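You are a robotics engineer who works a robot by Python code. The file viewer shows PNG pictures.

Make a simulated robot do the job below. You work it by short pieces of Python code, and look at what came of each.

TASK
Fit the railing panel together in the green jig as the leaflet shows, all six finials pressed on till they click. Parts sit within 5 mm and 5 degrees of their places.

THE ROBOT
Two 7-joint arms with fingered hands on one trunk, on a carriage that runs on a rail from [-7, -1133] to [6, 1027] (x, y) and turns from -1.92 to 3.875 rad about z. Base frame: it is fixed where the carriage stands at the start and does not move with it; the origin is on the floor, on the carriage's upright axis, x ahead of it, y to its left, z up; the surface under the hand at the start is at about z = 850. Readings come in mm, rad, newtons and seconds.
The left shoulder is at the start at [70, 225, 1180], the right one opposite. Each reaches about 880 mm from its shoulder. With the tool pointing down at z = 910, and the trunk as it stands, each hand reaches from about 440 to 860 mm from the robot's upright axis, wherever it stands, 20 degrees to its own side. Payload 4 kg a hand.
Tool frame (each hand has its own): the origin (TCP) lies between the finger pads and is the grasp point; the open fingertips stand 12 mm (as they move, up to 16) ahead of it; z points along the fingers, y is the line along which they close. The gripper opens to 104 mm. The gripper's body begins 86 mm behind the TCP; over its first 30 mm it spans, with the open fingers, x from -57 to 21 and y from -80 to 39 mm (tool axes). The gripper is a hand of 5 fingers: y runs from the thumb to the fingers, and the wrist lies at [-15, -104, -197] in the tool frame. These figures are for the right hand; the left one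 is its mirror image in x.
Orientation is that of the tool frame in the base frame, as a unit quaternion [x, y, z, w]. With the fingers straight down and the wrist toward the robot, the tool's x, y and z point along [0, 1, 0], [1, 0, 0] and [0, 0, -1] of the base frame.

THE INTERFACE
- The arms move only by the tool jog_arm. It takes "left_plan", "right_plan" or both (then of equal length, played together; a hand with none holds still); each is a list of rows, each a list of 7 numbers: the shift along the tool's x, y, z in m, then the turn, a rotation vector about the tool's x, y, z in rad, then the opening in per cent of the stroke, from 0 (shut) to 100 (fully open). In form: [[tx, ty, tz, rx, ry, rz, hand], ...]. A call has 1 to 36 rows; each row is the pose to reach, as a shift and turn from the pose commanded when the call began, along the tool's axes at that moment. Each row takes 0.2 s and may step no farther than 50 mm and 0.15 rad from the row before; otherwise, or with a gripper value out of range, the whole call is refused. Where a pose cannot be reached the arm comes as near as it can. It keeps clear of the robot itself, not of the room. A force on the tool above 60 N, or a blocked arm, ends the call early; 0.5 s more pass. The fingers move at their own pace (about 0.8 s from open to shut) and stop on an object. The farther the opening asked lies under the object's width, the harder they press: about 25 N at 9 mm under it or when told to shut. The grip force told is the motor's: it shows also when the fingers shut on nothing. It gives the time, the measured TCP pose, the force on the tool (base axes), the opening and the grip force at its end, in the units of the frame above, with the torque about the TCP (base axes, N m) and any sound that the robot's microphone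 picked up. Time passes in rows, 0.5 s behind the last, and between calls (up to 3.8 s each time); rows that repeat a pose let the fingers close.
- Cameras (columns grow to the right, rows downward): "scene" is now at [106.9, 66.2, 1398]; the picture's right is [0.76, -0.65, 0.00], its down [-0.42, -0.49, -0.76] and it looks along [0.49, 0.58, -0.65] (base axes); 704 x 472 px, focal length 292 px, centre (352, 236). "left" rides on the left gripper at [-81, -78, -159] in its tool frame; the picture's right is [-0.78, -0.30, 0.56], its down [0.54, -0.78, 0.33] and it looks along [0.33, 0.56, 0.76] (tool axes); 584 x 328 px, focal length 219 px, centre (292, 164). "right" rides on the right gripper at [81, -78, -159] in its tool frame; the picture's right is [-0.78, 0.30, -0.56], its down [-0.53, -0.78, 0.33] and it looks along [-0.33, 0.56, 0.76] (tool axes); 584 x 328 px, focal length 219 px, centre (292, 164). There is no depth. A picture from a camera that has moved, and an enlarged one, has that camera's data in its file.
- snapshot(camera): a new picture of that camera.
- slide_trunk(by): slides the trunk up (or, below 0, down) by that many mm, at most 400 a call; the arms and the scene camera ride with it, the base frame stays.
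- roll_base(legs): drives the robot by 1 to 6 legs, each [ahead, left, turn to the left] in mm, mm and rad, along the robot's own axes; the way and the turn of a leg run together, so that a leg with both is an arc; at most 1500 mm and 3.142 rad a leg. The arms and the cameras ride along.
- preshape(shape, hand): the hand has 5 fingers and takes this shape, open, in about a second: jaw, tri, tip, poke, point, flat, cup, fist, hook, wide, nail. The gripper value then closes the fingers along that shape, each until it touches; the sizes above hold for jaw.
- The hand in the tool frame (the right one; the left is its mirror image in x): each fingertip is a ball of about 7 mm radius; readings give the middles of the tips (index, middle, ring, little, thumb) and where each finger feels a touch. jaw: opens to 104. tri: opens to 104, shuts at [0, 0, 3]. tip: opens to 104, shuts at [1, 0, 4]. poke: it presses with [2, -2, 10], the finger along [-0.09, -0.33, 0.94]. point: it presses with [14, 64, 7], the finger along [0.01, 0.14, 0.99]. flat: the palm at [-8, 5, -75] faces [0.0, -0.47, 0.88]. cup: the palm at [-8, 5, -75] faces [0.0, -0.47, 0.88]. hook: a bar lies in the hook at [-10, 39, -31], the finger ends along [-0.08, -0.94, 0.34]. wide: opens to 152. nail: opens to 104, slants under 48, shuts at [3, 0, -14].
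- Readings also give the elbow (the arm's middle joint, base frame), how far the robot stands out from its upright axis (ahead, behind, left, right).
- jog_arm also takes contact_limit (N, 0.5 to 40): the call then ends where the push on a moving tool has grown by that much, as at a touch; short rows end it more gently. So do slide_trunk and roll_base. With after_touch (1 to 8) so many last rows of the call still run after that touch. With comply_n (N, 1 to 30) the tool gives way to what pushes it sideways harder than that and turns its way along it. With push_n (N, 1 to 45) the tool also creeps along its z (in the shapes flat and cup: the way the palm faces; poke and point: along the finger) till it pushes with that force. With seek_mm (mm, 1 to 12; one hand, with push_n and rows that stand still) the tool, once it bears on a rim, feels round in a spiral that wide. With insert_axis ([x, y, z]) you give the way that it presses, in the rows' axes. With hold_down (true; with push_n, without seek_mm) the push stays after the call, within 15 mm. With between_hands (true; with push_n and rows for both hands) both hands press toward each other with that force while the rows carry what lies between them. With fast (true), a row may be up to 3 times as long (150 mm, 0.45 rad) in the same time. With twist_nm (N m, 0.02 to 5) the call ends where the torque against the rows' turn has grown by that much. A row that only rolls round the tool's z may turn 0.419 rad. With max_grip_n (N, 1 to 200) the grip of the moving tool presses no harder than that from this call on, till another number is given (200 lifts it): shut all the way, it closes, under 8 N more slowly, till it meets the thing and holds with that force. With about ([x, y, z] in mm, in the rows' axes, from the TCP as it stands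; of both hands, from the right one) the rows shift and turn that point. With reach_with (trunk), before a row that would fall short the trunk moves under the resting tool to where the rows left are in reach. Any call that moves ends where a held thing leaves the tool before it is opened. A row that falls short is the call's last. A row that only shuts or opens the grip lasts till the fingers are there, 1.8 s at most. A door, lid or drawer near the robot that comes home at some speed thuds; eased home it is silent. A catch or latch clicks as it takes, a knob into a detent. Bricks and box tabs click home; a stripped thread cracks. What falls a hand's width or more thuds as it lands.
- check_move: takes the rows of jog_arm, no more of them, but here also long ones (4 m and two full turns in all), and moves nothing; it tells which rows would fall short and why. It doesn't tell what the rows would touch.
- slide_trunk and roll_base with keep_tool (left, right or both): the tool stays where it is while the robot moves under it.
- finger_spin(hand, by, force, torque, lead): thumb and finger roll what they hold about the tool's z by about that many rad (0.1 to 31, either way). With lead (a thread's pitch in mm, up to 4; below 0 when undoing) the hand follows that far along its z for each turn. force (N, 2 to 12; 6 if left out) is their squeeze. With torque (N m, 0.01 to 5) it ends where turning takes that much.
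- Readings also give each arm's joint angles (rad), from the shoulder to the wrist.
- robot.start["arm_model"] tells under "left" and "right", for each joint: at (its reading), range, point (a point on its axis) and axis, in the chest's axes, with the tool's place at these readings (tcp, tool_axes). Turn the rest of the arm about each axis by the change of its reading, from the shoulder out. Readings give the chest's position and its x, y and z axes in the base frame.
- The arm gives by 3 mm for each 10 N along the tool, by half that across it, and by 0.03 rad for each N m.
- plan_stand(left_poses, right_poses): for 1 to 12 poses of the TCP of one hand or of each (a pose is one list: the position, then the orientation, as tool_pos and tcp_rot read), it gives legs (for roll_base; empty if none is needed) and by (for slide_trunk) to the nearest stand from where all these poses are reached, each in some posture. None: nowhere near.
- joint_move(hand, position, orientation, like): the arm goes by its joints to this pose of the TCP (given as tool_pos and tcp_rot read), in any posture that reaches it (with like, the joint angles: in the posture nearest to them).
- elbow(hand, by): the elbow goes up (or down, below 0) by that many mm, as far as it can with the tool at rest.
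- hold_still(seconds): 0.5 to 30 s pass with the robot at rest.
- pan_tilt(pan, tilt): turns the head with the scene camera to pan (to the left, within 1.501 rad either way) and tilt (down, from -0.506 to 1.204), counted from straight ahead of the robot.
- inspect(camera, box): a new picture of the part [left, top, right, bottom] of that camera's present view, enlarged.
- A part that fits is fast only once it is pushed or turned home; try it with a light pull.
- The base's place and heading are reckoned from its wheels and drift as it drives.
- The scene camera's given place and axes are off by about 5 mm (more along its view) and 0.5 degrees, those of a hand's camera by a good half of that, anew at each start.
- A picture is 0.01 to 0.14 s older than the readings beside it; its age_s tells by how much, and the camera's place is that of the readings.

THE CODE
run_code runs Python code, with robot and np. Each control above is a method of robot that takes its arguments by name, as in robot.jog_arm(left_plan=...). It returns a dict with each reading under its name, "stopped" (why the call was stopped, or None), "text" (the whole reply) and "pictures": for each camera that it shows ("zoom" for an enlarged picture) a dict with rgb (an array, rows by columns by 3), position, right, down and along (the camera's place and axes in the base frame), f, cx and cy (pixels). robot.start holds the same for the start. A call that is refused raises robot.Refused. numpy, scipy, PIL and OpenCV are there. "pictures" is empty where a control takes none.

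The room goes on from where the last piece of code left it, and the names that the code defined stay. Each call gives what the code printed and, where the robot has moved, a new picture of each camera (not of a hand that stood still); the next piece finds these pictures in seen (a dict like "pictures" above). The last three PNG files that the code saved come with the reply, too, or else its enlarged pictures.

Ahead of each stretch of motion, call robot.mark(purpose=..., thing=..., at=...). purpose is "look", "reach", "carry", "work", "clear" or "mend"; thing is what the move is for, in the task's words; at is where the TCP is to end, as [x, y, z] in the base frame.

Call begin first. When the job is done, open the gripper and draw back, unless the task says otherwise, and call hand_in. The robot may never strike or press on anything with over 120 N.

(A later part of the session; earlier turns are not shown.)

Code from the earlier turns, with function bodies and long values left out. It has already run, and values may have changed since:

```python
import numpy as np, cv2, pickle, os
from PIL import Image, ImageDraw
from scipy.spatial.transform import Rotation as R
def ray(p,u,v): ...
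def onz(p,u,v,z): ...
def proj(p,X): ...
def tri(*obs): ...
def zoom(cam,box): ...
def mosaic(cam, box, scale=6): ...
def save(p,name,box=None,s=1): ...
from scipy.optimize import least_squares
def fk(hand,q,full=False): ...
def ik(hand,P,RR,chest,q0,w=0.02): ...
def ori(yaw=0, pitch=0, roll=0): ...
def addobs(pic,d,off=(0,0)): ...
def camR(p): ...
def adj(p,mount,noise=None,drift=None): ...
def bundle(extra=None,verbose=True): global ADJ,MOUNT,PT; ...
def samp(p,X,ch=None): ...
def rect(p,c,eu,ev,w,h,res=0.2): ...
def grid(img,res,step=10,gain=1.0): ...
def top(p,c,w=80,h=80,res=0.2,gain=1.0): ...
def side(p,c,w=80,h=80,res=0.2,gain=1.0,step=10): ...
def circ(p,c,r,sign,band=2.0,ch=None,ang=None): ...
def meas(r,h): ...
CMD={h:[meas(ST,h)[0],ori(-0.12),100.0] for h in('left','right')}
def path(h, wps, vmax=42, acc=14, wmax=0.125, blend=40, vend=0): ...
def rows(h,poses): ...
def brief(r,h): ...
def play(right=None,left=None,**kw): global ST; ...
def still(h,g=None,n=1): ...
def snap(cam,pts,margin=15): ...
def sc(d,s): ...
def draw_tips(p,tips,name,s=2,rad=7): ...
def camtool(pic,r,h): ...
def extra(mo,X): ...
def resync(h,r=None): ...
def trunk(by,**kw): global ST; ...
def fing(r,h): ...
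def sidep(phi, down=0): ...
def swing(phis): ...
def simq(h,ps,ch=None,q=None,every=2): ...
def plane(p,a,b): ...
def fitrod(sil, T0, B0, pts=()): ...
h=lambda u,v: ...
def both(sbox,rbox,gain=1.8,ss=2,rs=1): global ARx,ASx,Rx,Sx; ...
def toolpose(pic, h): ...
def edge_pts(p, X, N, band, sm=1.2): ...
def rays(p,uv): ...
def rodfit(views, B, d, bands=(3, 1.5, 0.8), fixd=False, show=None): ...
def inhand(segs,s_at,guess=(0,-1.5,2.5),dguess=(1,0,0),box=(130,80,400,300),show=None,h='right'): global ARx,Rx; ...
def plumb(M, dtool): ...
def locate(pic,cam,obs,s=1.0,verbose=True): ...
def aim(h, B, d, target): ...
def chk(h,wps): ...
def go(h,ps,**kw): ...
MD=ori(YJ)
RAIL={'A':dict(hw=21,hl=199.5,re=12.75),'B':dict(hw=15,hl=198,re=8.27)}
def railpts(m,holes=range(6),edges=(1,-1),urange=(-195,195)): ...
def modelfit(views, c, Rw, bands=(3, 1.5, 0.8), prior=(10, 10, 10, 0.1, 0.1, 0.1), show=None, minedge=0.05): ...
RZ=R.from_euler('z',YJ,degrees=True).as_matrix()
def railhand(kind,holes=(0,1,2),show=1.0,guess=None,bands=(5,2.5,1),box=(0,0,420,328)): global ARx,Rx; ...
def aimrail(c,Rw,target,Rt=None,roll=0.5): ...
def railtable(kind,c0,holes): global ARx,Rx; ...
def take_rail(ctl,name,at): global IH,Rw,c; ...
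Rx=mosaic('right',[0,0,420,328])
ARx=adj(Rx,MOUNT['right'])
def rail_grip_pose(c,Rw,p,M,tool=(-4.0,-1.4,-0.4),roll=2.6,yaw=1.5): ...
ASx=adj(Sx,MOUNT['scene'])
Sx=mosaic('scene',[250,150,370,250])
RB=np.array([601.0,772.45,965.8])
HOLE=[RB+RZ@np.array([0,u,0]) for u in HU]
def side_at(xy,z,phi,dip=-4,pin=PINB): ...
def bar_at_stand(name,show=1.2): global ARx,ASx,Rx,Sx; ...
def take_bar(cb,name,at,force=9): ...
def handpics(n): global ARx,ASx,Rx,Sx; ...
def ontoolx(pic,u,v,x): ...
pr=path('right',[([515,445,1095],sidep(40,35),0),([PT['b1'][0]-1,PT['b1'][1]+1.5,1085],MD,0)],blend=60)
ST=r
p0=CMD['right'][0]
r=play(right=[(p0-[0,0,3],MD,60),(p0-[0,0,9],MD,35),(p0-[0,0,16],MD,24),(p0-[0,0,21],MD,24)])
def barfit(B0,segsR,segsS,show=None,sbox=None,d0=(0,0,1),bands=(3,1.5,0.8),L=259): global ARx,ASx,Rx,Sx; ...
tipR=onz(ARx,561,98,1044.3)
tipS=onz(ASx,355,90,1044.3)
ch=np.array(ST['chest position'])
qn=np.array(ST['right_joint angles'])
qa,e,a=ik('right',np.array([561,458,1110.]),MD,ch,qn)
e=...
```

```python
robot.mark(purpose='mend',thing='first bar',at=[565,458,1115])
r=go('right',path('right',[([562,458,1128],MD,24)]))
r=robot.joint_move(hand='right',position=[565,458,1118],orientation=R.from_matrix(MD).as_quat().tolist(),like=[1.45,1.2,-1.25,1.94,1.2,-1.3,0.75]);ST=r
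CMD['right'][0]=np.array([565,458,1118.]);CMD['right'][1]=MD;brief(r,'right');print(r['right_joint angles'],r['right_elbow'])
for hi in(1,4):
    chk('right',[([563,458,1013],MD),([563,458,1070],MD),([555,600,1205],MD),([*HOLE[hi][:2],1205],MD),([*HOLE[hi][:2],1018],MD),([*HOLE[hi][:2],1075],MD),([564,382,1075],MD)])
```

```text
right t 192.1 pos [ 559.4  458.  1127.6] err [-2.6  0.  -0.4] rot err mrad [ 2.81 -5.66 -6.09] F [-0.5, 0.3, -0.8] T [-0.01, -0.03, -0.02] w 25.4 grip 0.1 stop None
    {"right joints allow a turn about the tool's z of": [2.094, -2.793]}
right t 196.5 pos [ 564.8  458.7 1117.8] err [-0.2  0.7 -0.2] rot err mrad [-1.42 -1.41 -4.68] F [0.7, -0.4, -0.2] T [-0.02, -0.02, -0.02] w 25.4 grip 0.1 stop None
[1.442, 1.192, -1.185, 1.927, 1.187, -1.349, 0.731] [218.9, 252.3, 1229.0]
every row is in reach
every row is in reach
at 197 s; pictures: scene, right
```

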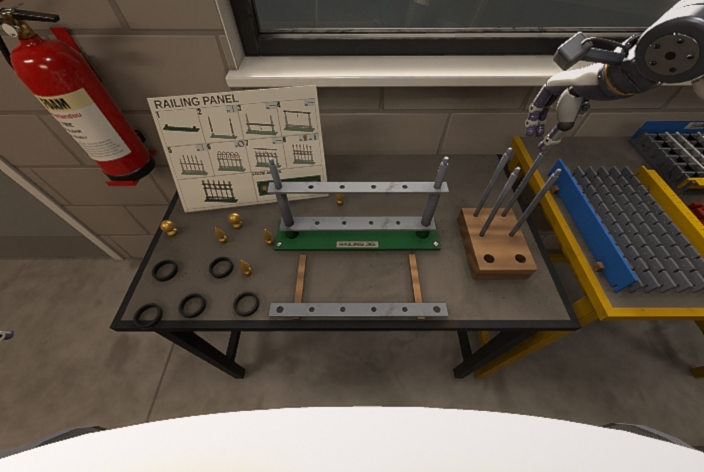

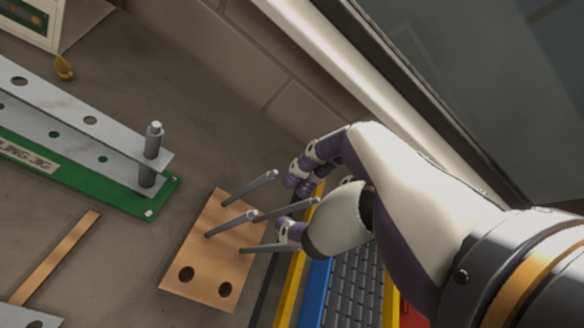

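```python
def grab_bar(xy,name,at,force=6,pre=()):
    g=np.array([xy[0],xy[1],1013.])
    robot.mark(purpose='reach',thing=name,at=g.tolist())
    r=go('right',path('right',list(pre)+[(g+[0,0,50],MD,26,None,15),(g,MD,24,20)]))
    r=play(right=still('right',0,2),max_grip_n=force);fing(r,'right')
    t=r.get('right_touch')
    if not(t and t[0] and t[1] and t[4]): print('no three-point grip');return False
    robot.mark(purpose='carry',thing=name,at=at)
    r=play(right=path('right',[(g+[0,0,28],MD,0,12)],acc=7)+[(g+[0,0,28],MD,0)]*3);fing(r,'right');return True
if grab_bar([564.8,457.8],'first bar',[600,877,1018]):
    Rx=mosaic('right',[180,120,380,290]);ARx=adj(Rx,MOUNT['right']);save(np.clip(Rx['rgb']*1.3,0,255).astype(np.uint8),'a.png')
```

```text
right t 198.1 pos [ 565.6  458.2 1012.6] err [ 0.8  0.4 -0.4] rot err mrad [-0.01 -2.83 -4.68] F [-0.5, 0.3, -0.8] T [-0.03, 0.02, 0.0] w 24.5 grip 0.1 stop None
    {"right joints allow a turn about the tool's z of": [2.443, -3.316]}
right t 199.7 pos [ 565.5  458.1 1012.6] err [ 0.7  0.3 -0.4] rot err mrad [-0.01 -2.83 -4.68] F [-0.7, -0.3, 0.6] T [-0.01, 0.01, -0.02] w 1.2 grip 4.7 stop None
    {'right_mean force': [0.01, -0.07, 0.36], 'right_touch': [[6.0, 7.0, 4.8], [-3.1, 5.4, 2.9], None, None, [1.1, -2.7, 3.1]], "right joints allow a turn about the tool's z of": [2.443, -3.316]}
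   tips [[9.9, 10.0, 5.2], [-9.1, 6.5, 3.1], [-24.9, -7.5, -57.8], [-37.3, -8.5, -65.2], [-1.0, -9.2, 3.7]] touch [[6.0, 7.0, 4.8], [-3.1, 5.4, 2.9], None, None, [1.1, -2.7, 3.1]] meanF [0.01, -0.07, 0.36]
right t 201.2 pos [ 566.3  458.7 1041.4] err [1.5 0.9 0.4] rot err mrad [ 1.41 -1.42 -4.68] F [-0.4, -0.4, -1.9] T [0.0, -0.03, -0.02] w 0.0 grip 6.0 stop None
    {'right_mean force': [0.0, 0.46, -2.11], 'right_touch': [[5.9, 6.9, 5.1], [-2.6, 4.7, 2.6], None, None, [0.8, -2.9, 3.5]], "right joints allow a turn about the tool's z of": [2.443, -3.316]}
   tips [[10.3, 11.0, 5.5], [-9.1, 6.5, 3.1], [-24.8, -5.2, -65.8], [-36.7, -5.6, -70.3], [-0.9, -8.1, 3.1]] touch [[5.9, 6.9, 5.1], [-2.6, 4.7, 2.6], None, None, [0.8, -2.9, 3.5]] meanF [0.0, 0.46, -2.11]
at 201 s; pictures: scene, right, a.png
```

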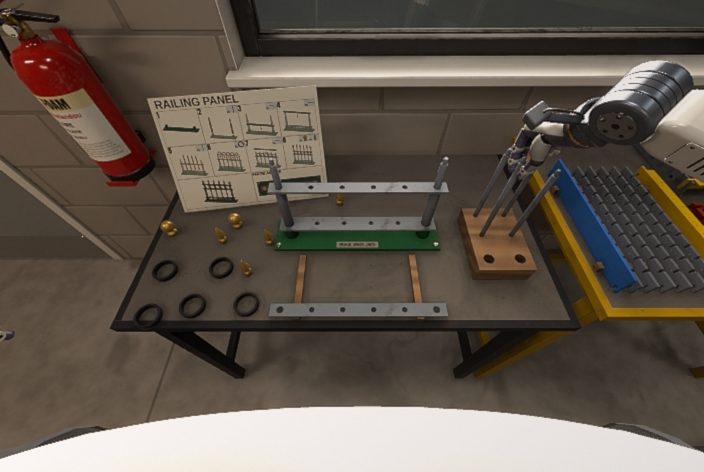

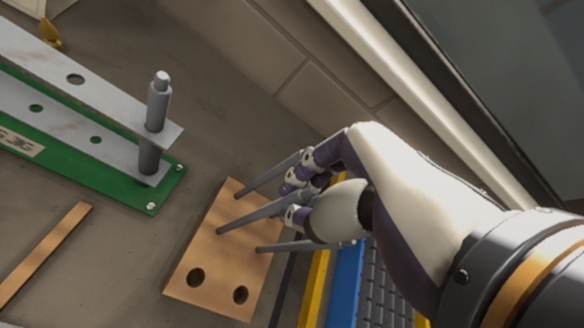

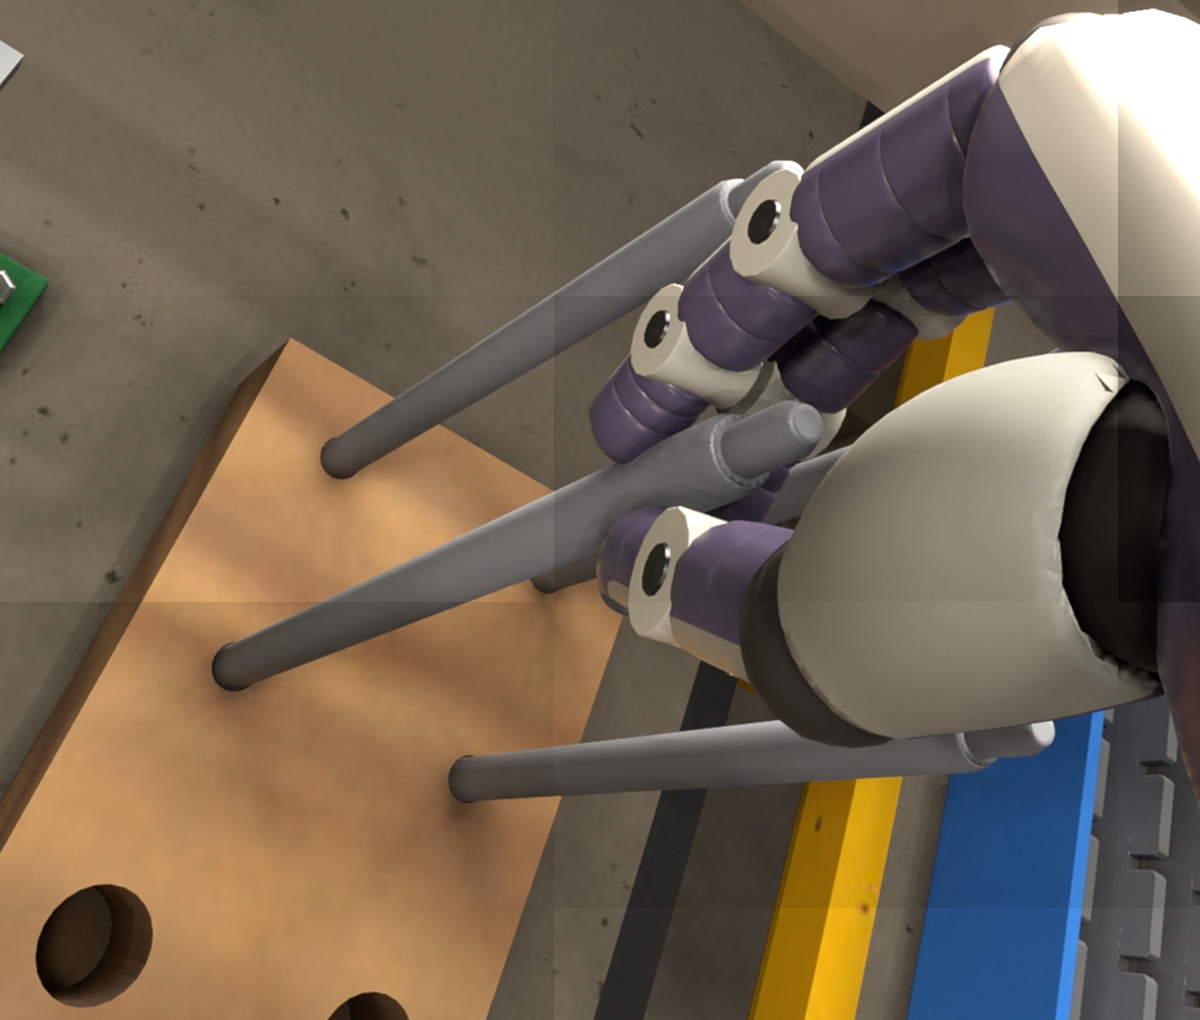

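```python
Ra=Rx
r=robot.hold_still(seconds=2);ST=r;brief(r,'right');fing(r,'right')
Rx=mosaic('right',[180,120,380,290]);ARx=adj(Rx,MOUNT['right'])
ga=Ra['rgb'].mean(2);gb=Rx['rgb'].mean(2);im=np.stack([ga,gb,gb],-1)[250:750,450:950]
save(np.clip(im*1.5,0,255).astype(np.uint8),'a.png',s=2)
```

```text
right t 203.2 pos [ 566.3  458.7 1041.3] err [1.5 0.9 0.3] rot err mrad [ 1.41 -1.42 -4.68] F [-0.3, 1.3, -2.6] T [0.02, 0.04, 0.0] w 0.0 grip 5.9 stop None
    {'right_mean force': [-0.14, 0.18, -2.1], 'right_touch': [[6.1, 6.9, 4.9], [-3.5, 5.1, 3.6], None, None, [1.5, -3.6, 3.3]]}
   tips [[10.3, 11.0, 5.5], [-9.0, 7.9, 4.6], [-24.6, -3.6, -65.3], [-36.7, -5.6, -70.3], [-0.9, -8.1, 3.1]] touch [[6.1, 6.9, 4.9], [-3.5, 5.1, 3.6], None, None, [1.5, -3.6, 3.3]] meanF [-0.14, 0.18, -2.1]
at 203 s; pictures: scene, a.png
```

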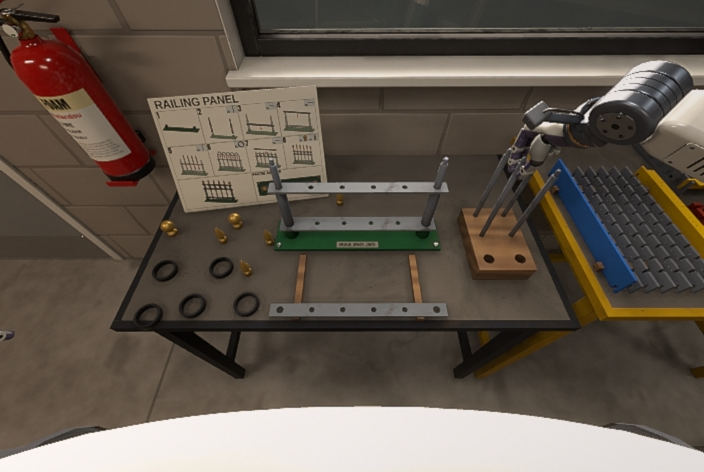

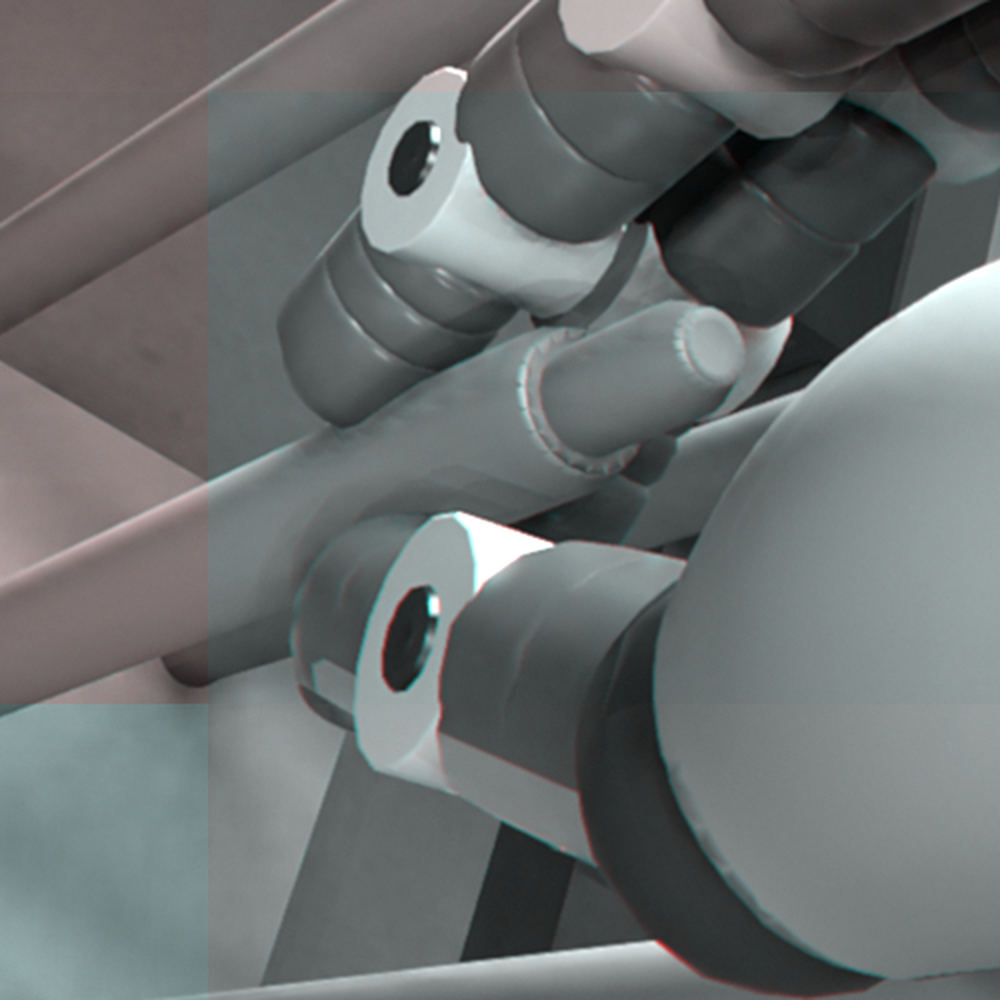

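```python
p0=CMD['right'][0]
r=play(right=path('right',[(p0+[0,0,24],MD,0,10)],acc=6));fing(r,'right')
Rx=mosaic('right',[180,120,380,290]);ARx=adj(Rx,MOUNT['right']);save(np.clip(Rx['rgb']*1.3,0,255).astype(np.uint8),'a.png')
Sx=mosaic('scene',[455,130,570,260]);ASx=adj(Sx,MOUNT['scene']);save(np.clip(Sx['rgb']*1.3,0,255).astype(np.uint8),'b.png',s=1.5)
```

```text
right t 204.4 pos [ 563.9  456.9 1065.1] err [-0.9 -0.9  0.1] rot err mrad [ 1.41 -1.42 -4.68] F [0.4, 0.0, -3.3] T [-0.01, -0.01, 0.01] w 0.0 grip 5.8 stop None
    {'right_touch': [[6.0, 7.2, 5.4], [-3.1, 4.7, 3.6], None, None, [0.5, -2.4, 2.3]], "right joints allow a turn about the tool's z of": [2.443, -3.316]}
   tips [[10.3, 11.0, 5.5], [-9.0, 7.9, 4.6], [-25.6, -3.2, -65.9], [-36.7, -5.6, -70.3], [-0.9, -8.1, 3.1]] touch [[6.0, 7.2, 5.4], [-3.1, 4.7, 3.6], None, None, [0.5, -2.4, 2.3]] meanF None
at 204 s; pictures: scene, right, a.png, b.png
```

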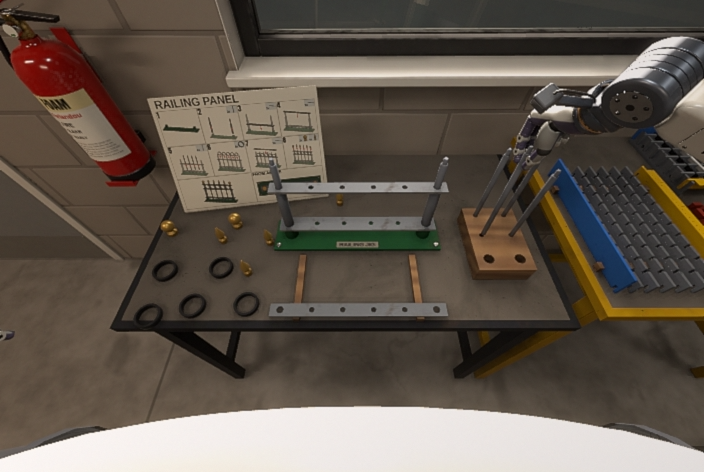

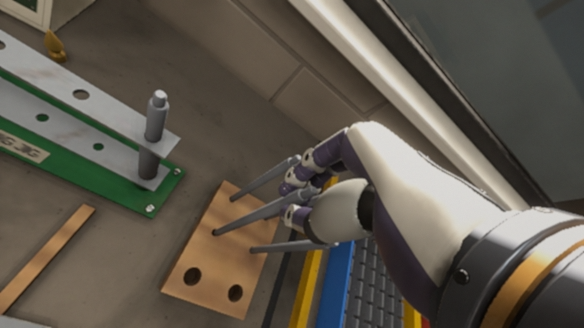

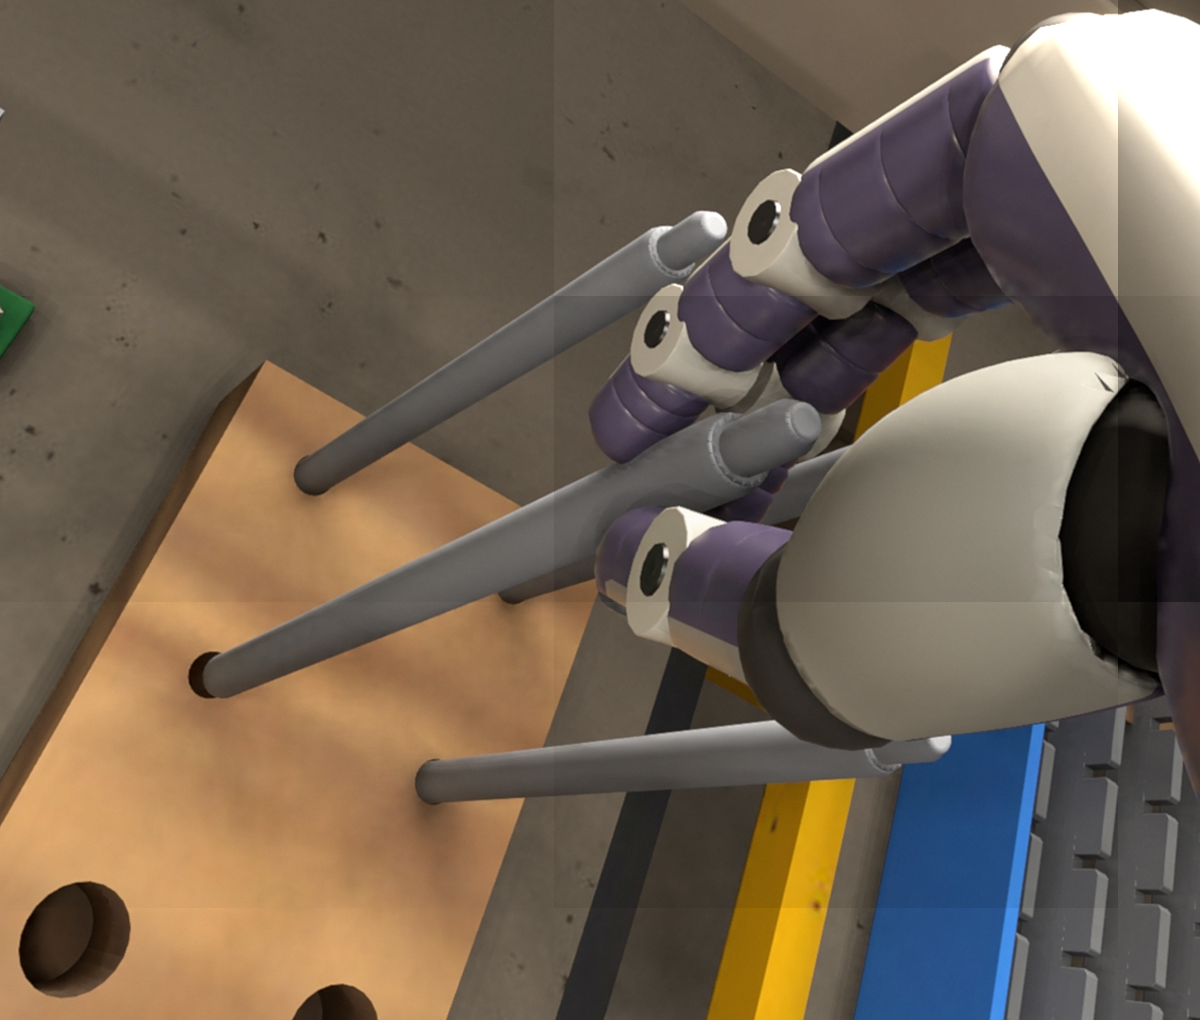

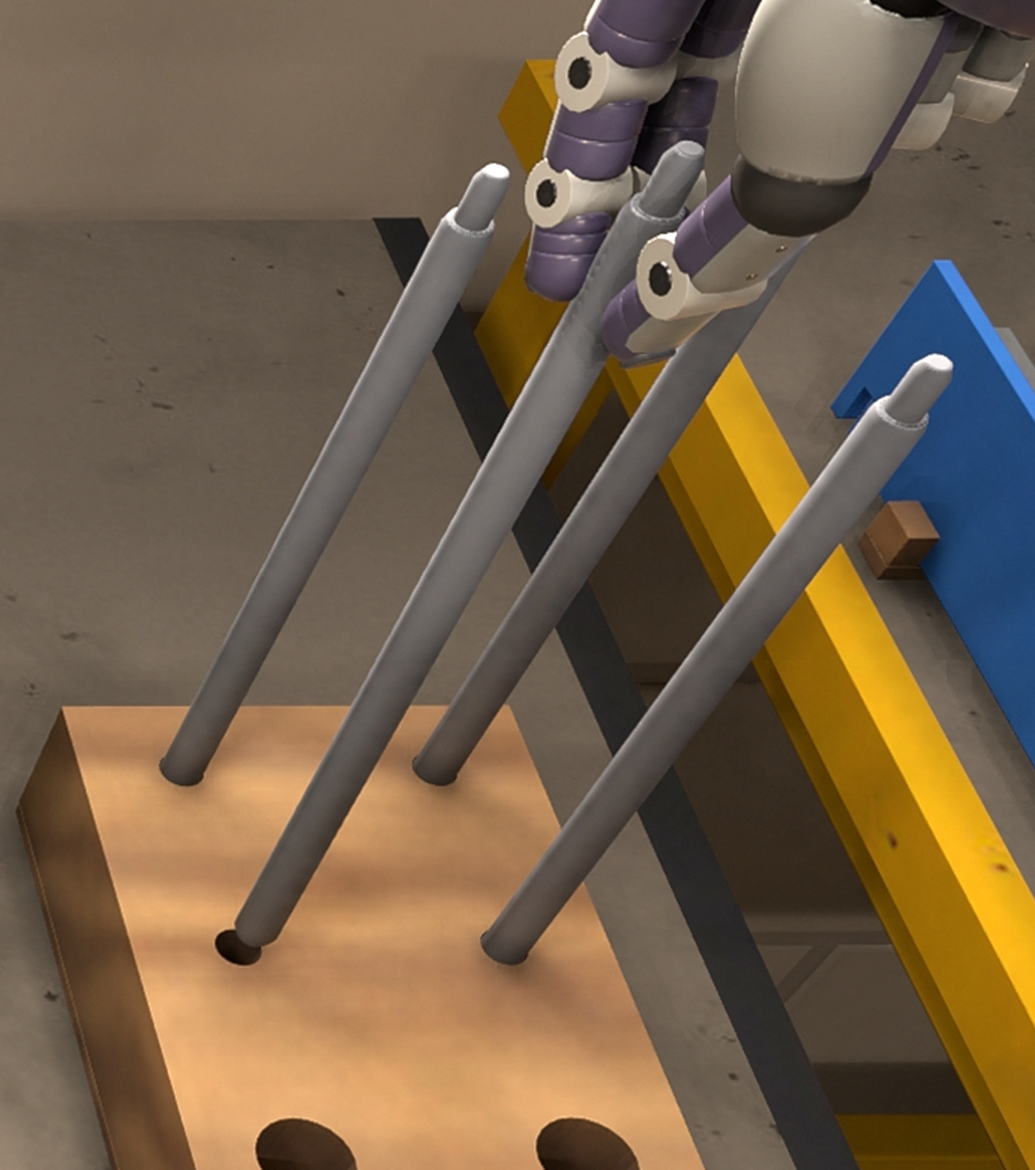

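```python
RA=np.array([600.95,772.4,835.9])
def camfit(pic,cam,X,N,bands=(2.5,1.2,0.7),verbose=False):
    x=np.zeros(6);k=np.r_[1,1,1,1e-3,1e-3,1e-3];P=adj(pic,MOUNT[cam])
    for band in bands:
        q,ok,m=edge_pts(P,X,N,band);pic['_f']=P['_f'];ok&=m>0.05;Xo=X[ok];Tn=np.cross(N[ok],[0,0,1.])
        a=proj(P,Xo);t=proj(P,Xo+Tn*0.1)-a;t/=np.linalg.norm(t,axis=1)[:,None];n=np.stack([-t[:,1],t[:,0]],1);q=q[ok]
        f=lambda x:np.r_[((proj(adj(pic,MOUNT[cam],x*k),Xo)-q)*n).sum(1),x/np.r_[1.2,1.2,1.2,2.5,2.5,2.5]*1.5]
        s=least_squares(f,x,loss='cauchy',f_scale=max(0.7,band));x=s.x;P=adj(pic,MOUNT[cam],x*k)
    if verbose: print('camfit',cam,x,len(Xo),round(float((np.abs(s.fun[:-6])<1).mean()),2))
    return P
def jigpts(holesB=(1,2,3,4),holesA=(1,2,3,4)):
    X1,N1=railpts(RAIL['B'],holesB,(1,),(-165,165));X2,N2=railpts(RAIL['A'],holesA,(1,),(-160,160))
    return np.r_[RB+X1@RZ.T,RA+X2@RZ.T],np.r_[N1@RZ.T,N2@RZ.T]
def held_bar(hi,free,segs=((8,190,6.0),),show=1.2,guess=None):
    global Rx,ARx,Sx,ASx
    pts=[HOLE[1],HOLE[4],HOLE[1]-[0,0,130],HOLE[4]-[0,0,130],HOLE[hi]+[0,0,235]]
    Rx=snap('right',pts,14);Sx=snap('scene',pts,10);X,N=jigpts(free,free)
    ARx=camfit(Rx,'right',X,N,verbose=True);ASx=camfit(Sx,'scene',X,N,verbose=True)
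    p,M=toolpose(Rx,'right');top_=p+M@np.array([1.5,3.5,4])
    best=None
    for off in ([(0,0)] if guess is not None else [(0,0),(6,0),(-6,0),(0,6),(0,-6)]):
        B0=top_+[off[0],off[1],-224] if guess is None else guess;d0=(top_-B0)/np.linalg.norm(top_-B0)
        B,d,info=rodfit([(ARx,list(segs)),(ASx,list(segs))],B0,d0,bands=(5,3,1.5,0.8));sc_=np.mean([i[4] for i in info])
        if best is None or sc_>best[0]: best=(sc_,B,d)
    B,d,info=rodfit([(ARx,list(segs)),(ASx,list(segs))],best[1],best[2],bands=(0.8,),show=show)
    c=M.T@(B+d*224-p)
    print('foot',B,'off hole',(B-HOLE[hi]),'lean mrad',d[:2]*1e3,'pinch',c,[(i[3],i[4]) for i in info]);return B,d
def carry_bar(hi,via=()):
    p0=CMD['right'][0];h=HOLE[hi]-[3.0,1.5,0]
    W=[([p0[0],p0[1],p0[2]+25],MD,0,20,15)]+list(via)+[([552,575,1208],MD,0),([h[0]-22,h[1]-25,1210],MD,0),([h[0],h[1],1200],MD,0,12)]
    pr=path('right',W,vmax=40,acc=8,blend=50);r=go('right',pr);fing(r,'right');return r
r=carry_bar(1)
B,d=held_bar(1,(1,2,3,4))
```

```text
right t 208.9 pos [ 599.7  876.3 1199. ] err [ 1.    0.15 -1.  ] rot err mrad [-1.42 -1.41 -4.68] F [-0.2, 0.6, -3.1] T [0.02, 0.02, 0.01] w 0.0 grip 6.0 stop None
    {'right_touch': [[6.3, 6.3, 4.4], [-3.3, 3.9, 3.5], None, None, [1.5, -3.2, 2.0]], "right joints allow a turn about the tool's z of": [1.047, -2.094]}
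   tips [[10.3, 11.0, 5.5], [-9.0, 7.9, 4.6], [-25.6, -3.2, -65.9], [-36.7, -5.6, -70.3], [0.3, -7.7, 2.4]] touch [[6.3, 6.3, 4.4], [-3.3, 3.9, 3.5], None, None, [1.5, -3.2, 2.0]] meanF None
camfit right [ 1.59 -0.63  2.34  2.63  1.05  1.13] 379 0.93
camfit scene [-0.17 -4.73  0.55  4.72  0.15  4.59] 474 1.0
foot [594.85 877.97 971.4 ] off hole [-6.85  0.32  5.6 ] lean mrad [42.36 -3.28] pinch [0.4  5.88 4.21] [(-0.01, 1.0), (-0.4, 0.3), (-0.2, 0.8), (-0.1, 0.9)]
at 209 s; pictures: scene, right, fit0.png, fit1.png
```

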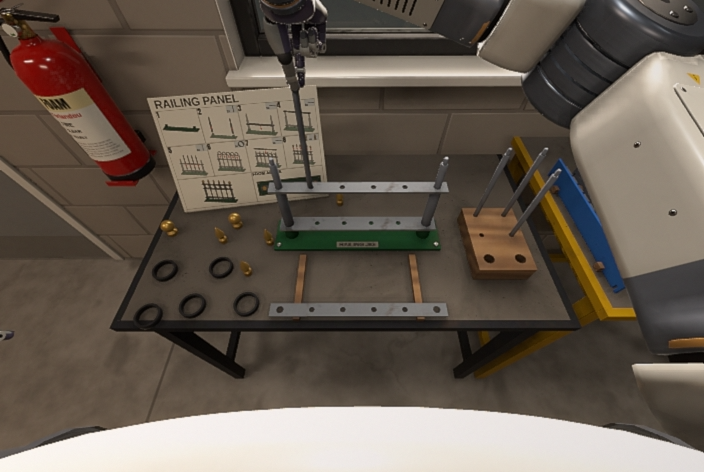

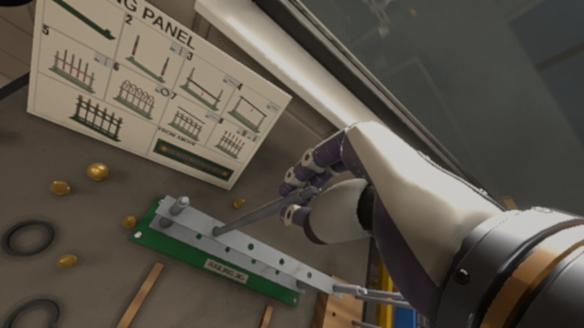

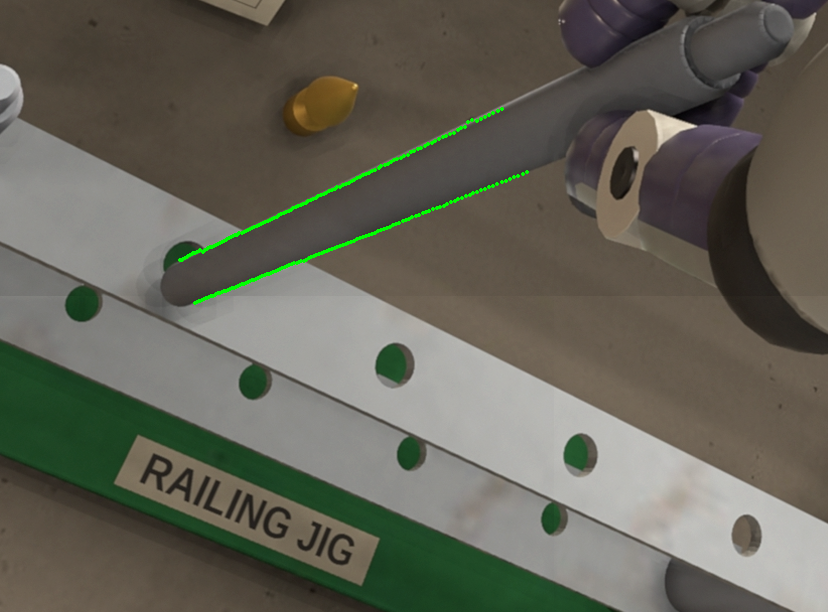

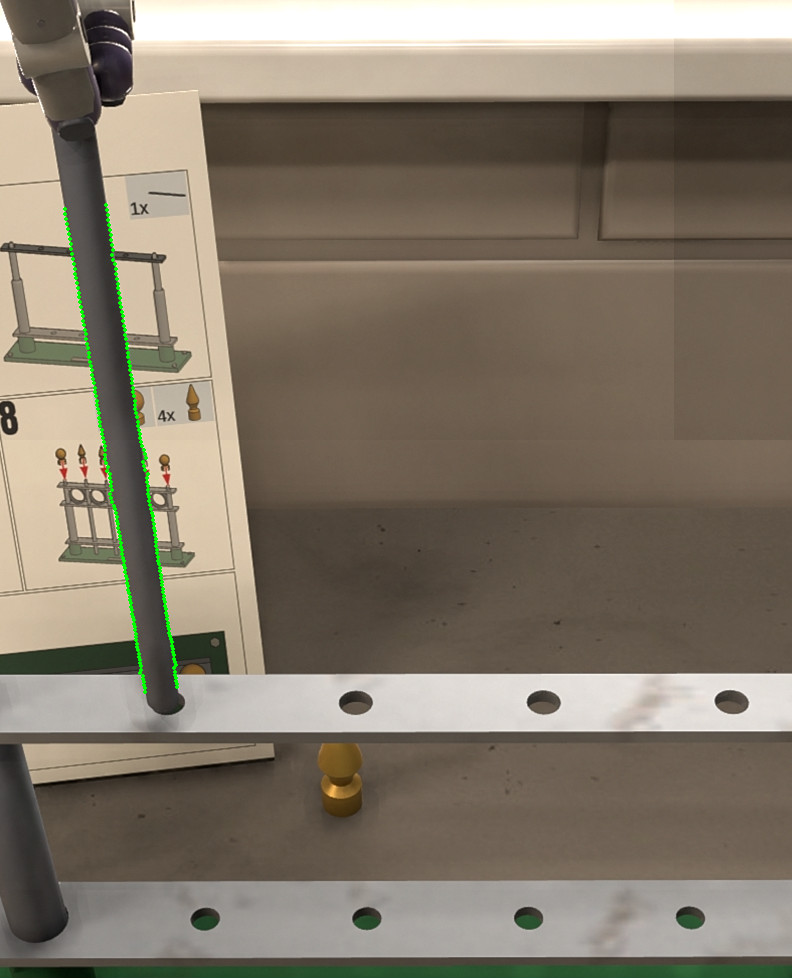

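```python
import inspect as _i
robot.mark(purpose='carry',thing='bar 1',at=[601.7,877.6,1018])
p1,M1=aim('right',B+[0.4,0,0],d,[*HOLE[1][:2],969.5]);print(p1)
r=go('right',path('right',[(p1,M1,0,8)],acc=5));fing(r,'right')
B,d=held_bar(1,(1,2,3,4),guess=np.array([*HOLE[1][:2],969.5]))
```

```text
[ 595.46  876.58 1198.05]
right t 209.8 pos [ 595.3  878.1 1197.8] err [-0.16  1.52 -0.25] rot err mrad [ 1.77  1.35 -1.82] F [-0.8, -0.1, -1.1] T [-0.04, 0.01, 0.0] w 0.0 grip 5.8 stop None
    {'right_touch': [[5.8, 6.8, 4.3], [-3.1, 4.4, 4.1], None, None, [1.0, -3.5, 2.4]], "right joints allow a turn about the tool's z of": [1.047, -2.269]}
   tips [[10.3, 11.0, 5.5], [-9.0, 7.9, 4.6], [-25.6, -3.2, -65.9], [-36.7, -5.6, -70.3], [0.3, -7.7, 2.4]] touch [[5.8, 6.8, 4.3], [-3.1, 4.4, 4.1], None, None, [1.0, -3.5, 2.4]] meanF None
camfit right [-0.17 -1.11  1.18  3.3  -2.13  1.61] 382 0.97
camfit scene [-0.34 -4.64  0.56  4.7  -0.02  4.55] 475 1.0
foot [601.07 875.22 969.5 ] off hole [-0.63 -2.43  3.7 ] lean mrad [-1.22  9.04] pinch [0.07 4.72 5.87] [(-0.1, 1.0), (-0.49, 0.2), (-0.19, 0.9), (-0.11, 0.9)]
at 210 s; pictures: scene, right, fit0.png, fit1.png
```

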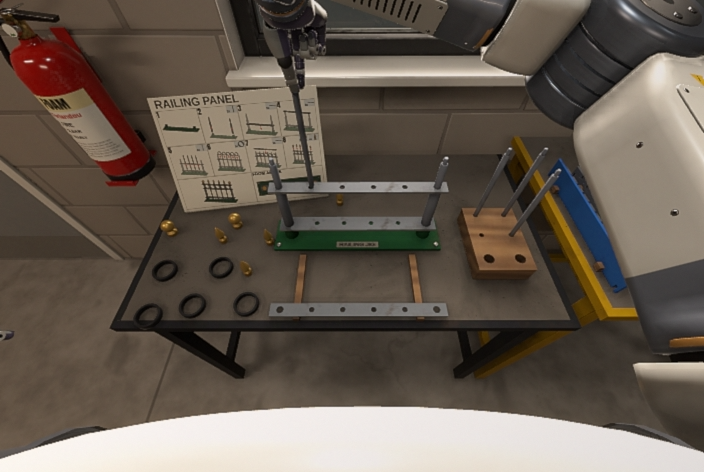

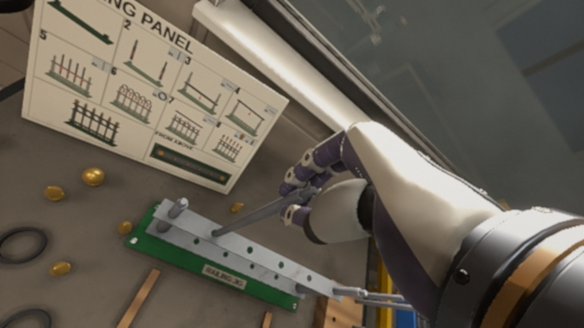

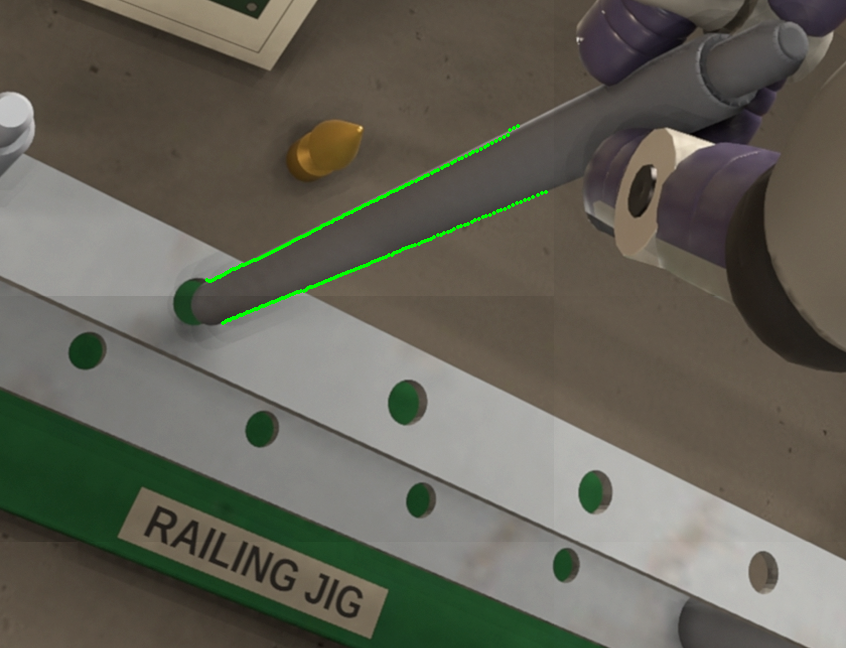

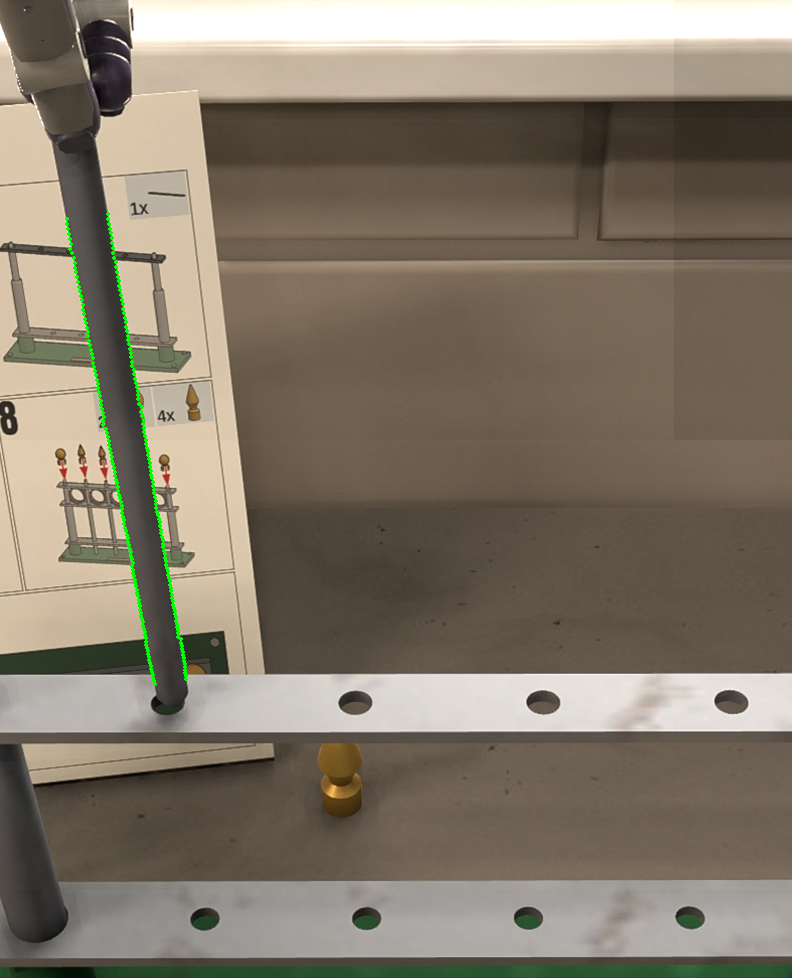

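```python
p1,M1=aim('right',B,d,[*HOLE[1][:2],968.5]);print(p1)
r=go('right',path('right',[(p1,M1,0,6)],acc=5)+[(p1,M1,0)]);fing(r,'right')
B,d=held_bar(1,(2,3,4),guess=np.array([*HOLE[1][:2],968.5]))
```

```text
[ 596.37  876.94 1197.05]
right t 210.4 pos [ 596.6  877.3 1196.7] err [ 0.23  0.36 -0.35] rot err mrad [ 1.27  2.94 -4.46] F [0.6, -0.2, -2.7] T [-0.01, -0.01, 0.01] w 0.0 grip 5.9 stop None
    {'right_touch': [[5.7, 7.8, 4.2], [-2.7, 4.6, 4.3], None, None, [1.6, -2.8, 2.9]], "right joints allow a turn about the tool's z of": [1.047, -2.269]}
   tips [[10.3, 11.0, 5.5], [-9.0, 7.9, 4.6], [-25.6, -3.2, -65.9], [-36.7, -5.6, -70.3], [0.3, -7.7, 2.4]] touch [[5.7, 7.8, 4.2], [-2.7, 4.6, 4.3], None, None, [1.6, -2.8, 2.9]] meanF None
camfit right [ 1.09 -0.02  0.63  3.89  0.29  3.02] 322 0.97
camfit scene [-0.34 -4.49  0.81  4.51  0.08  4.62] 412 1.0
foot [599.93 876.16 968.48] off hole [-1.76 -1.48  2.68] lean mrad [9.41 5.55] pinch [1.35 5.59 6.72] [(-0.07, 1.0), (-0.37, 0.2), (-0.2, 0.8), (-0.11, 0.9)]
at 210 s; pictures: scene, fit0.png, fit1.png
```

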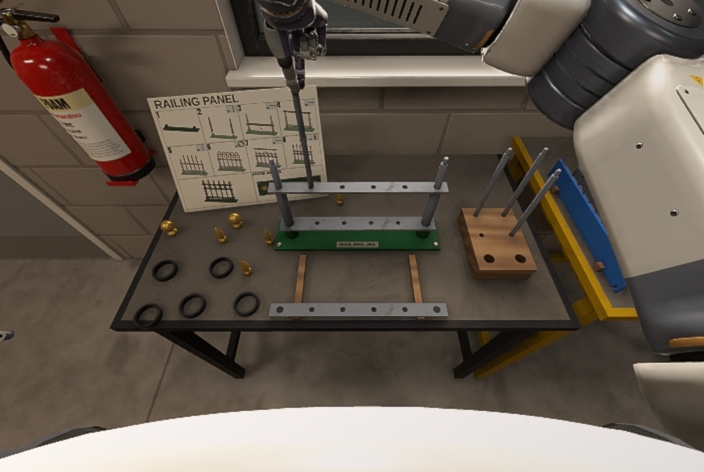

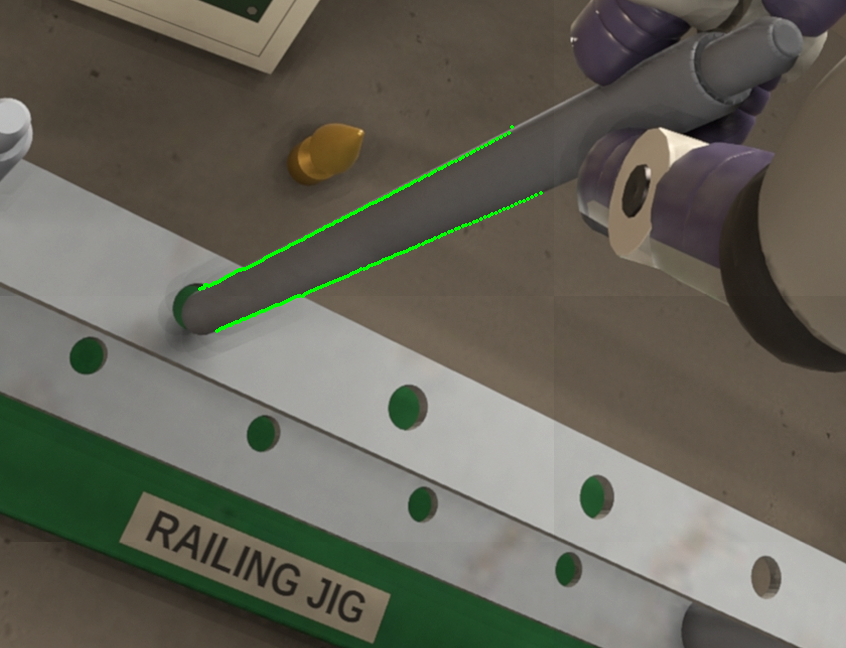

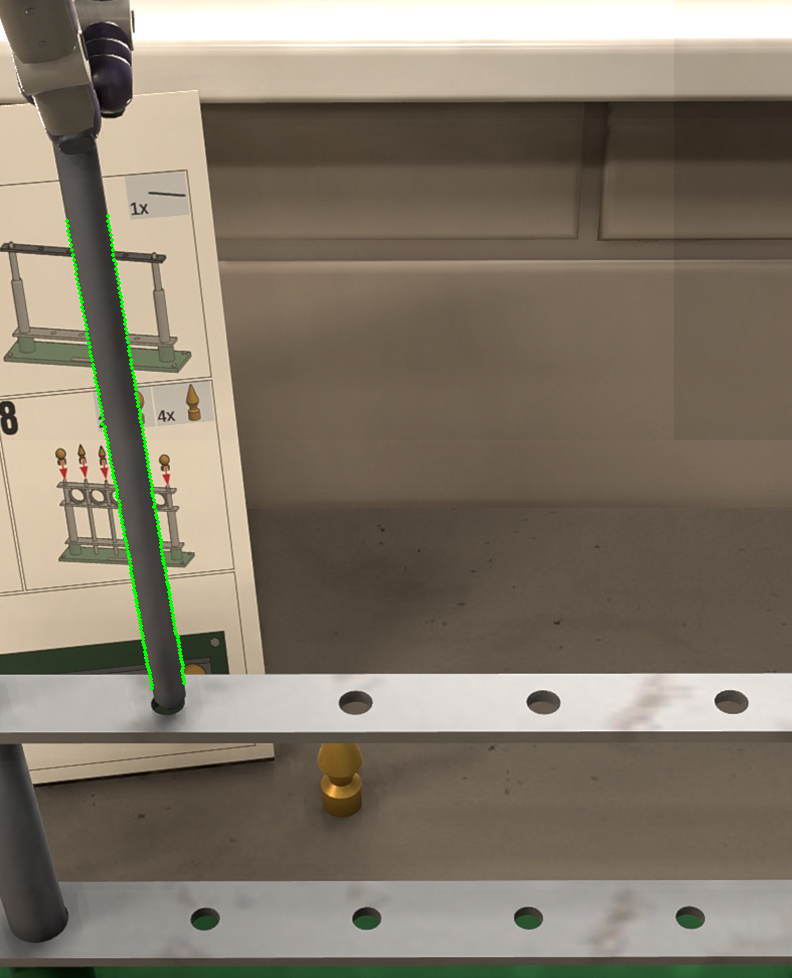

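```python
p0,M0=CMD['right'][:2]
a=p0+[1.3,1.2,-1.5]
r=go('right',path('right',[(a,M0,0,3,1),(a+[0,0,-8],M0,0,4,2),(p0+[0,0.3,-24],M0,0,5)],acc=4),contact_limit=3);fing(r,'right')
S=snap('scene',[HOLE[1]+[0,0,30],HOLE[1]-[0,0,40]],25);save(S,'a.png')
```

```text
right t 211.6 pos [ 599.6  878.  1193.5] err [ 3.23  0.76 20.45] rot err mrad [ 1.27  2.94 -4.46] F [0.6, -0.4, -1.3] T [0.01, -0.01, -0.01] w 0.1 grip 6.5 stop stopped in row 3 (right hand): the force on the tool changed by as much as was asked; the commanded pose now lies on the row's line, as far along as the tool got
    {'right_touch': [[6.9, 6.9, 4.7], [-2.5, 4.7, 4.0], None, None, [1.5, -3.0, 2.4]], "right joints allow a turn about the tool's z of": [1.047, -2.269], 'stopped in row 3 (right hand)': "the force on the tool changed by as much as was asked; the commanded pose now lies on the row's line, as far along as the tool got"}
   tips [[10.3, 11.0, 5.5], [-9.0, 7.9, 4.6], [-25.6, -3.2, -65.9], [-36.7, -5.6, -70.3], [0.3, -7.7, 2.4]] touch [[6.9, 6.9, 4.7], [-2.5, 4.7, 4.0], None, None, [1.5, -3.0, 2.4]] meanF None
at 212 s; pictures: scene, right, a.png
```

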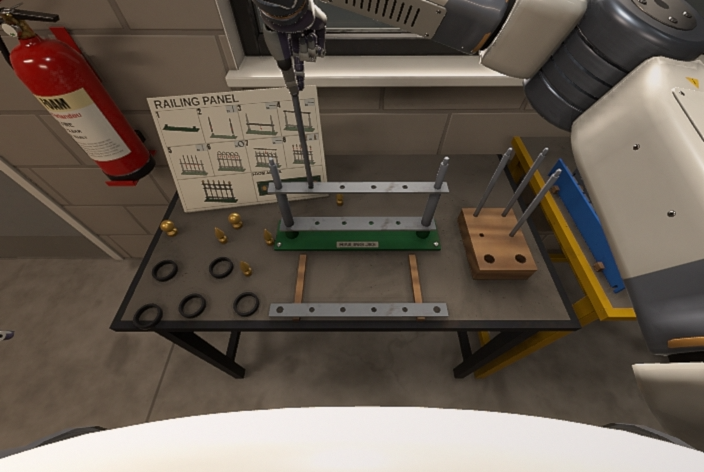

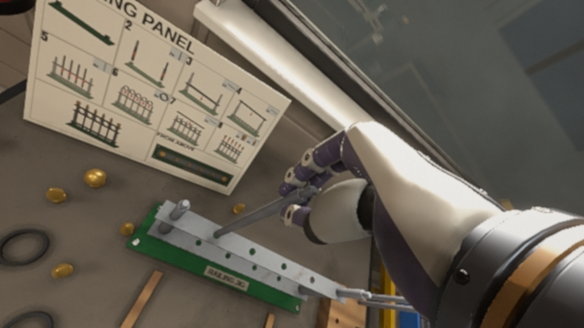

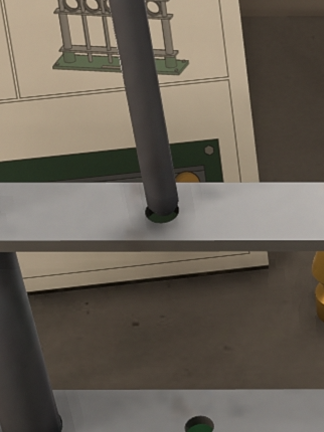

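```python
print(CMD['right'][0])
B,d=held_bar(1,(2,3,4),guess=np.array([*HOLE[1][:2],965.5]),show=None)
def crop(p,c,w,s,name,gain=1.5):
    u,v=proj(p,np.array([c],float))[0];im=Image.fromarray(np.clip(p['rgb']*gain,0,255).astype(np.uint8)).crop((int(u-w),int(v-w),int(u+w),int(v+w)));im=im.resize((im.width*s,im.height*s),Image.BICUBIC);im.save(name);return im
a=crop(ARx,HOLE[1],60,5,'a.png');b=crop(ASx,HOLE[1],60,5,'b.png')
```

```text
[ 599.6  878.  1193.5]
camfit right [ 0.45 -1.1   1.41  3.65 -1.83  2.12] 324 0.97
camfit scene [-0.42 -4.45  0.74  4.44  0.01  4.44] 412 1.0
foot [603.76 877.31 965.51] off hole [ 2.06 -0.33 -0.29] lean mrad [-1.62  8.29] pinch [0.17 5.54 5.61] [(-0.08, 1.0), (-0.42, 0.2), (-0.21, 0.6), (-0.09, 0.9)]
at 212 s; pictures: a.png, b.png
```

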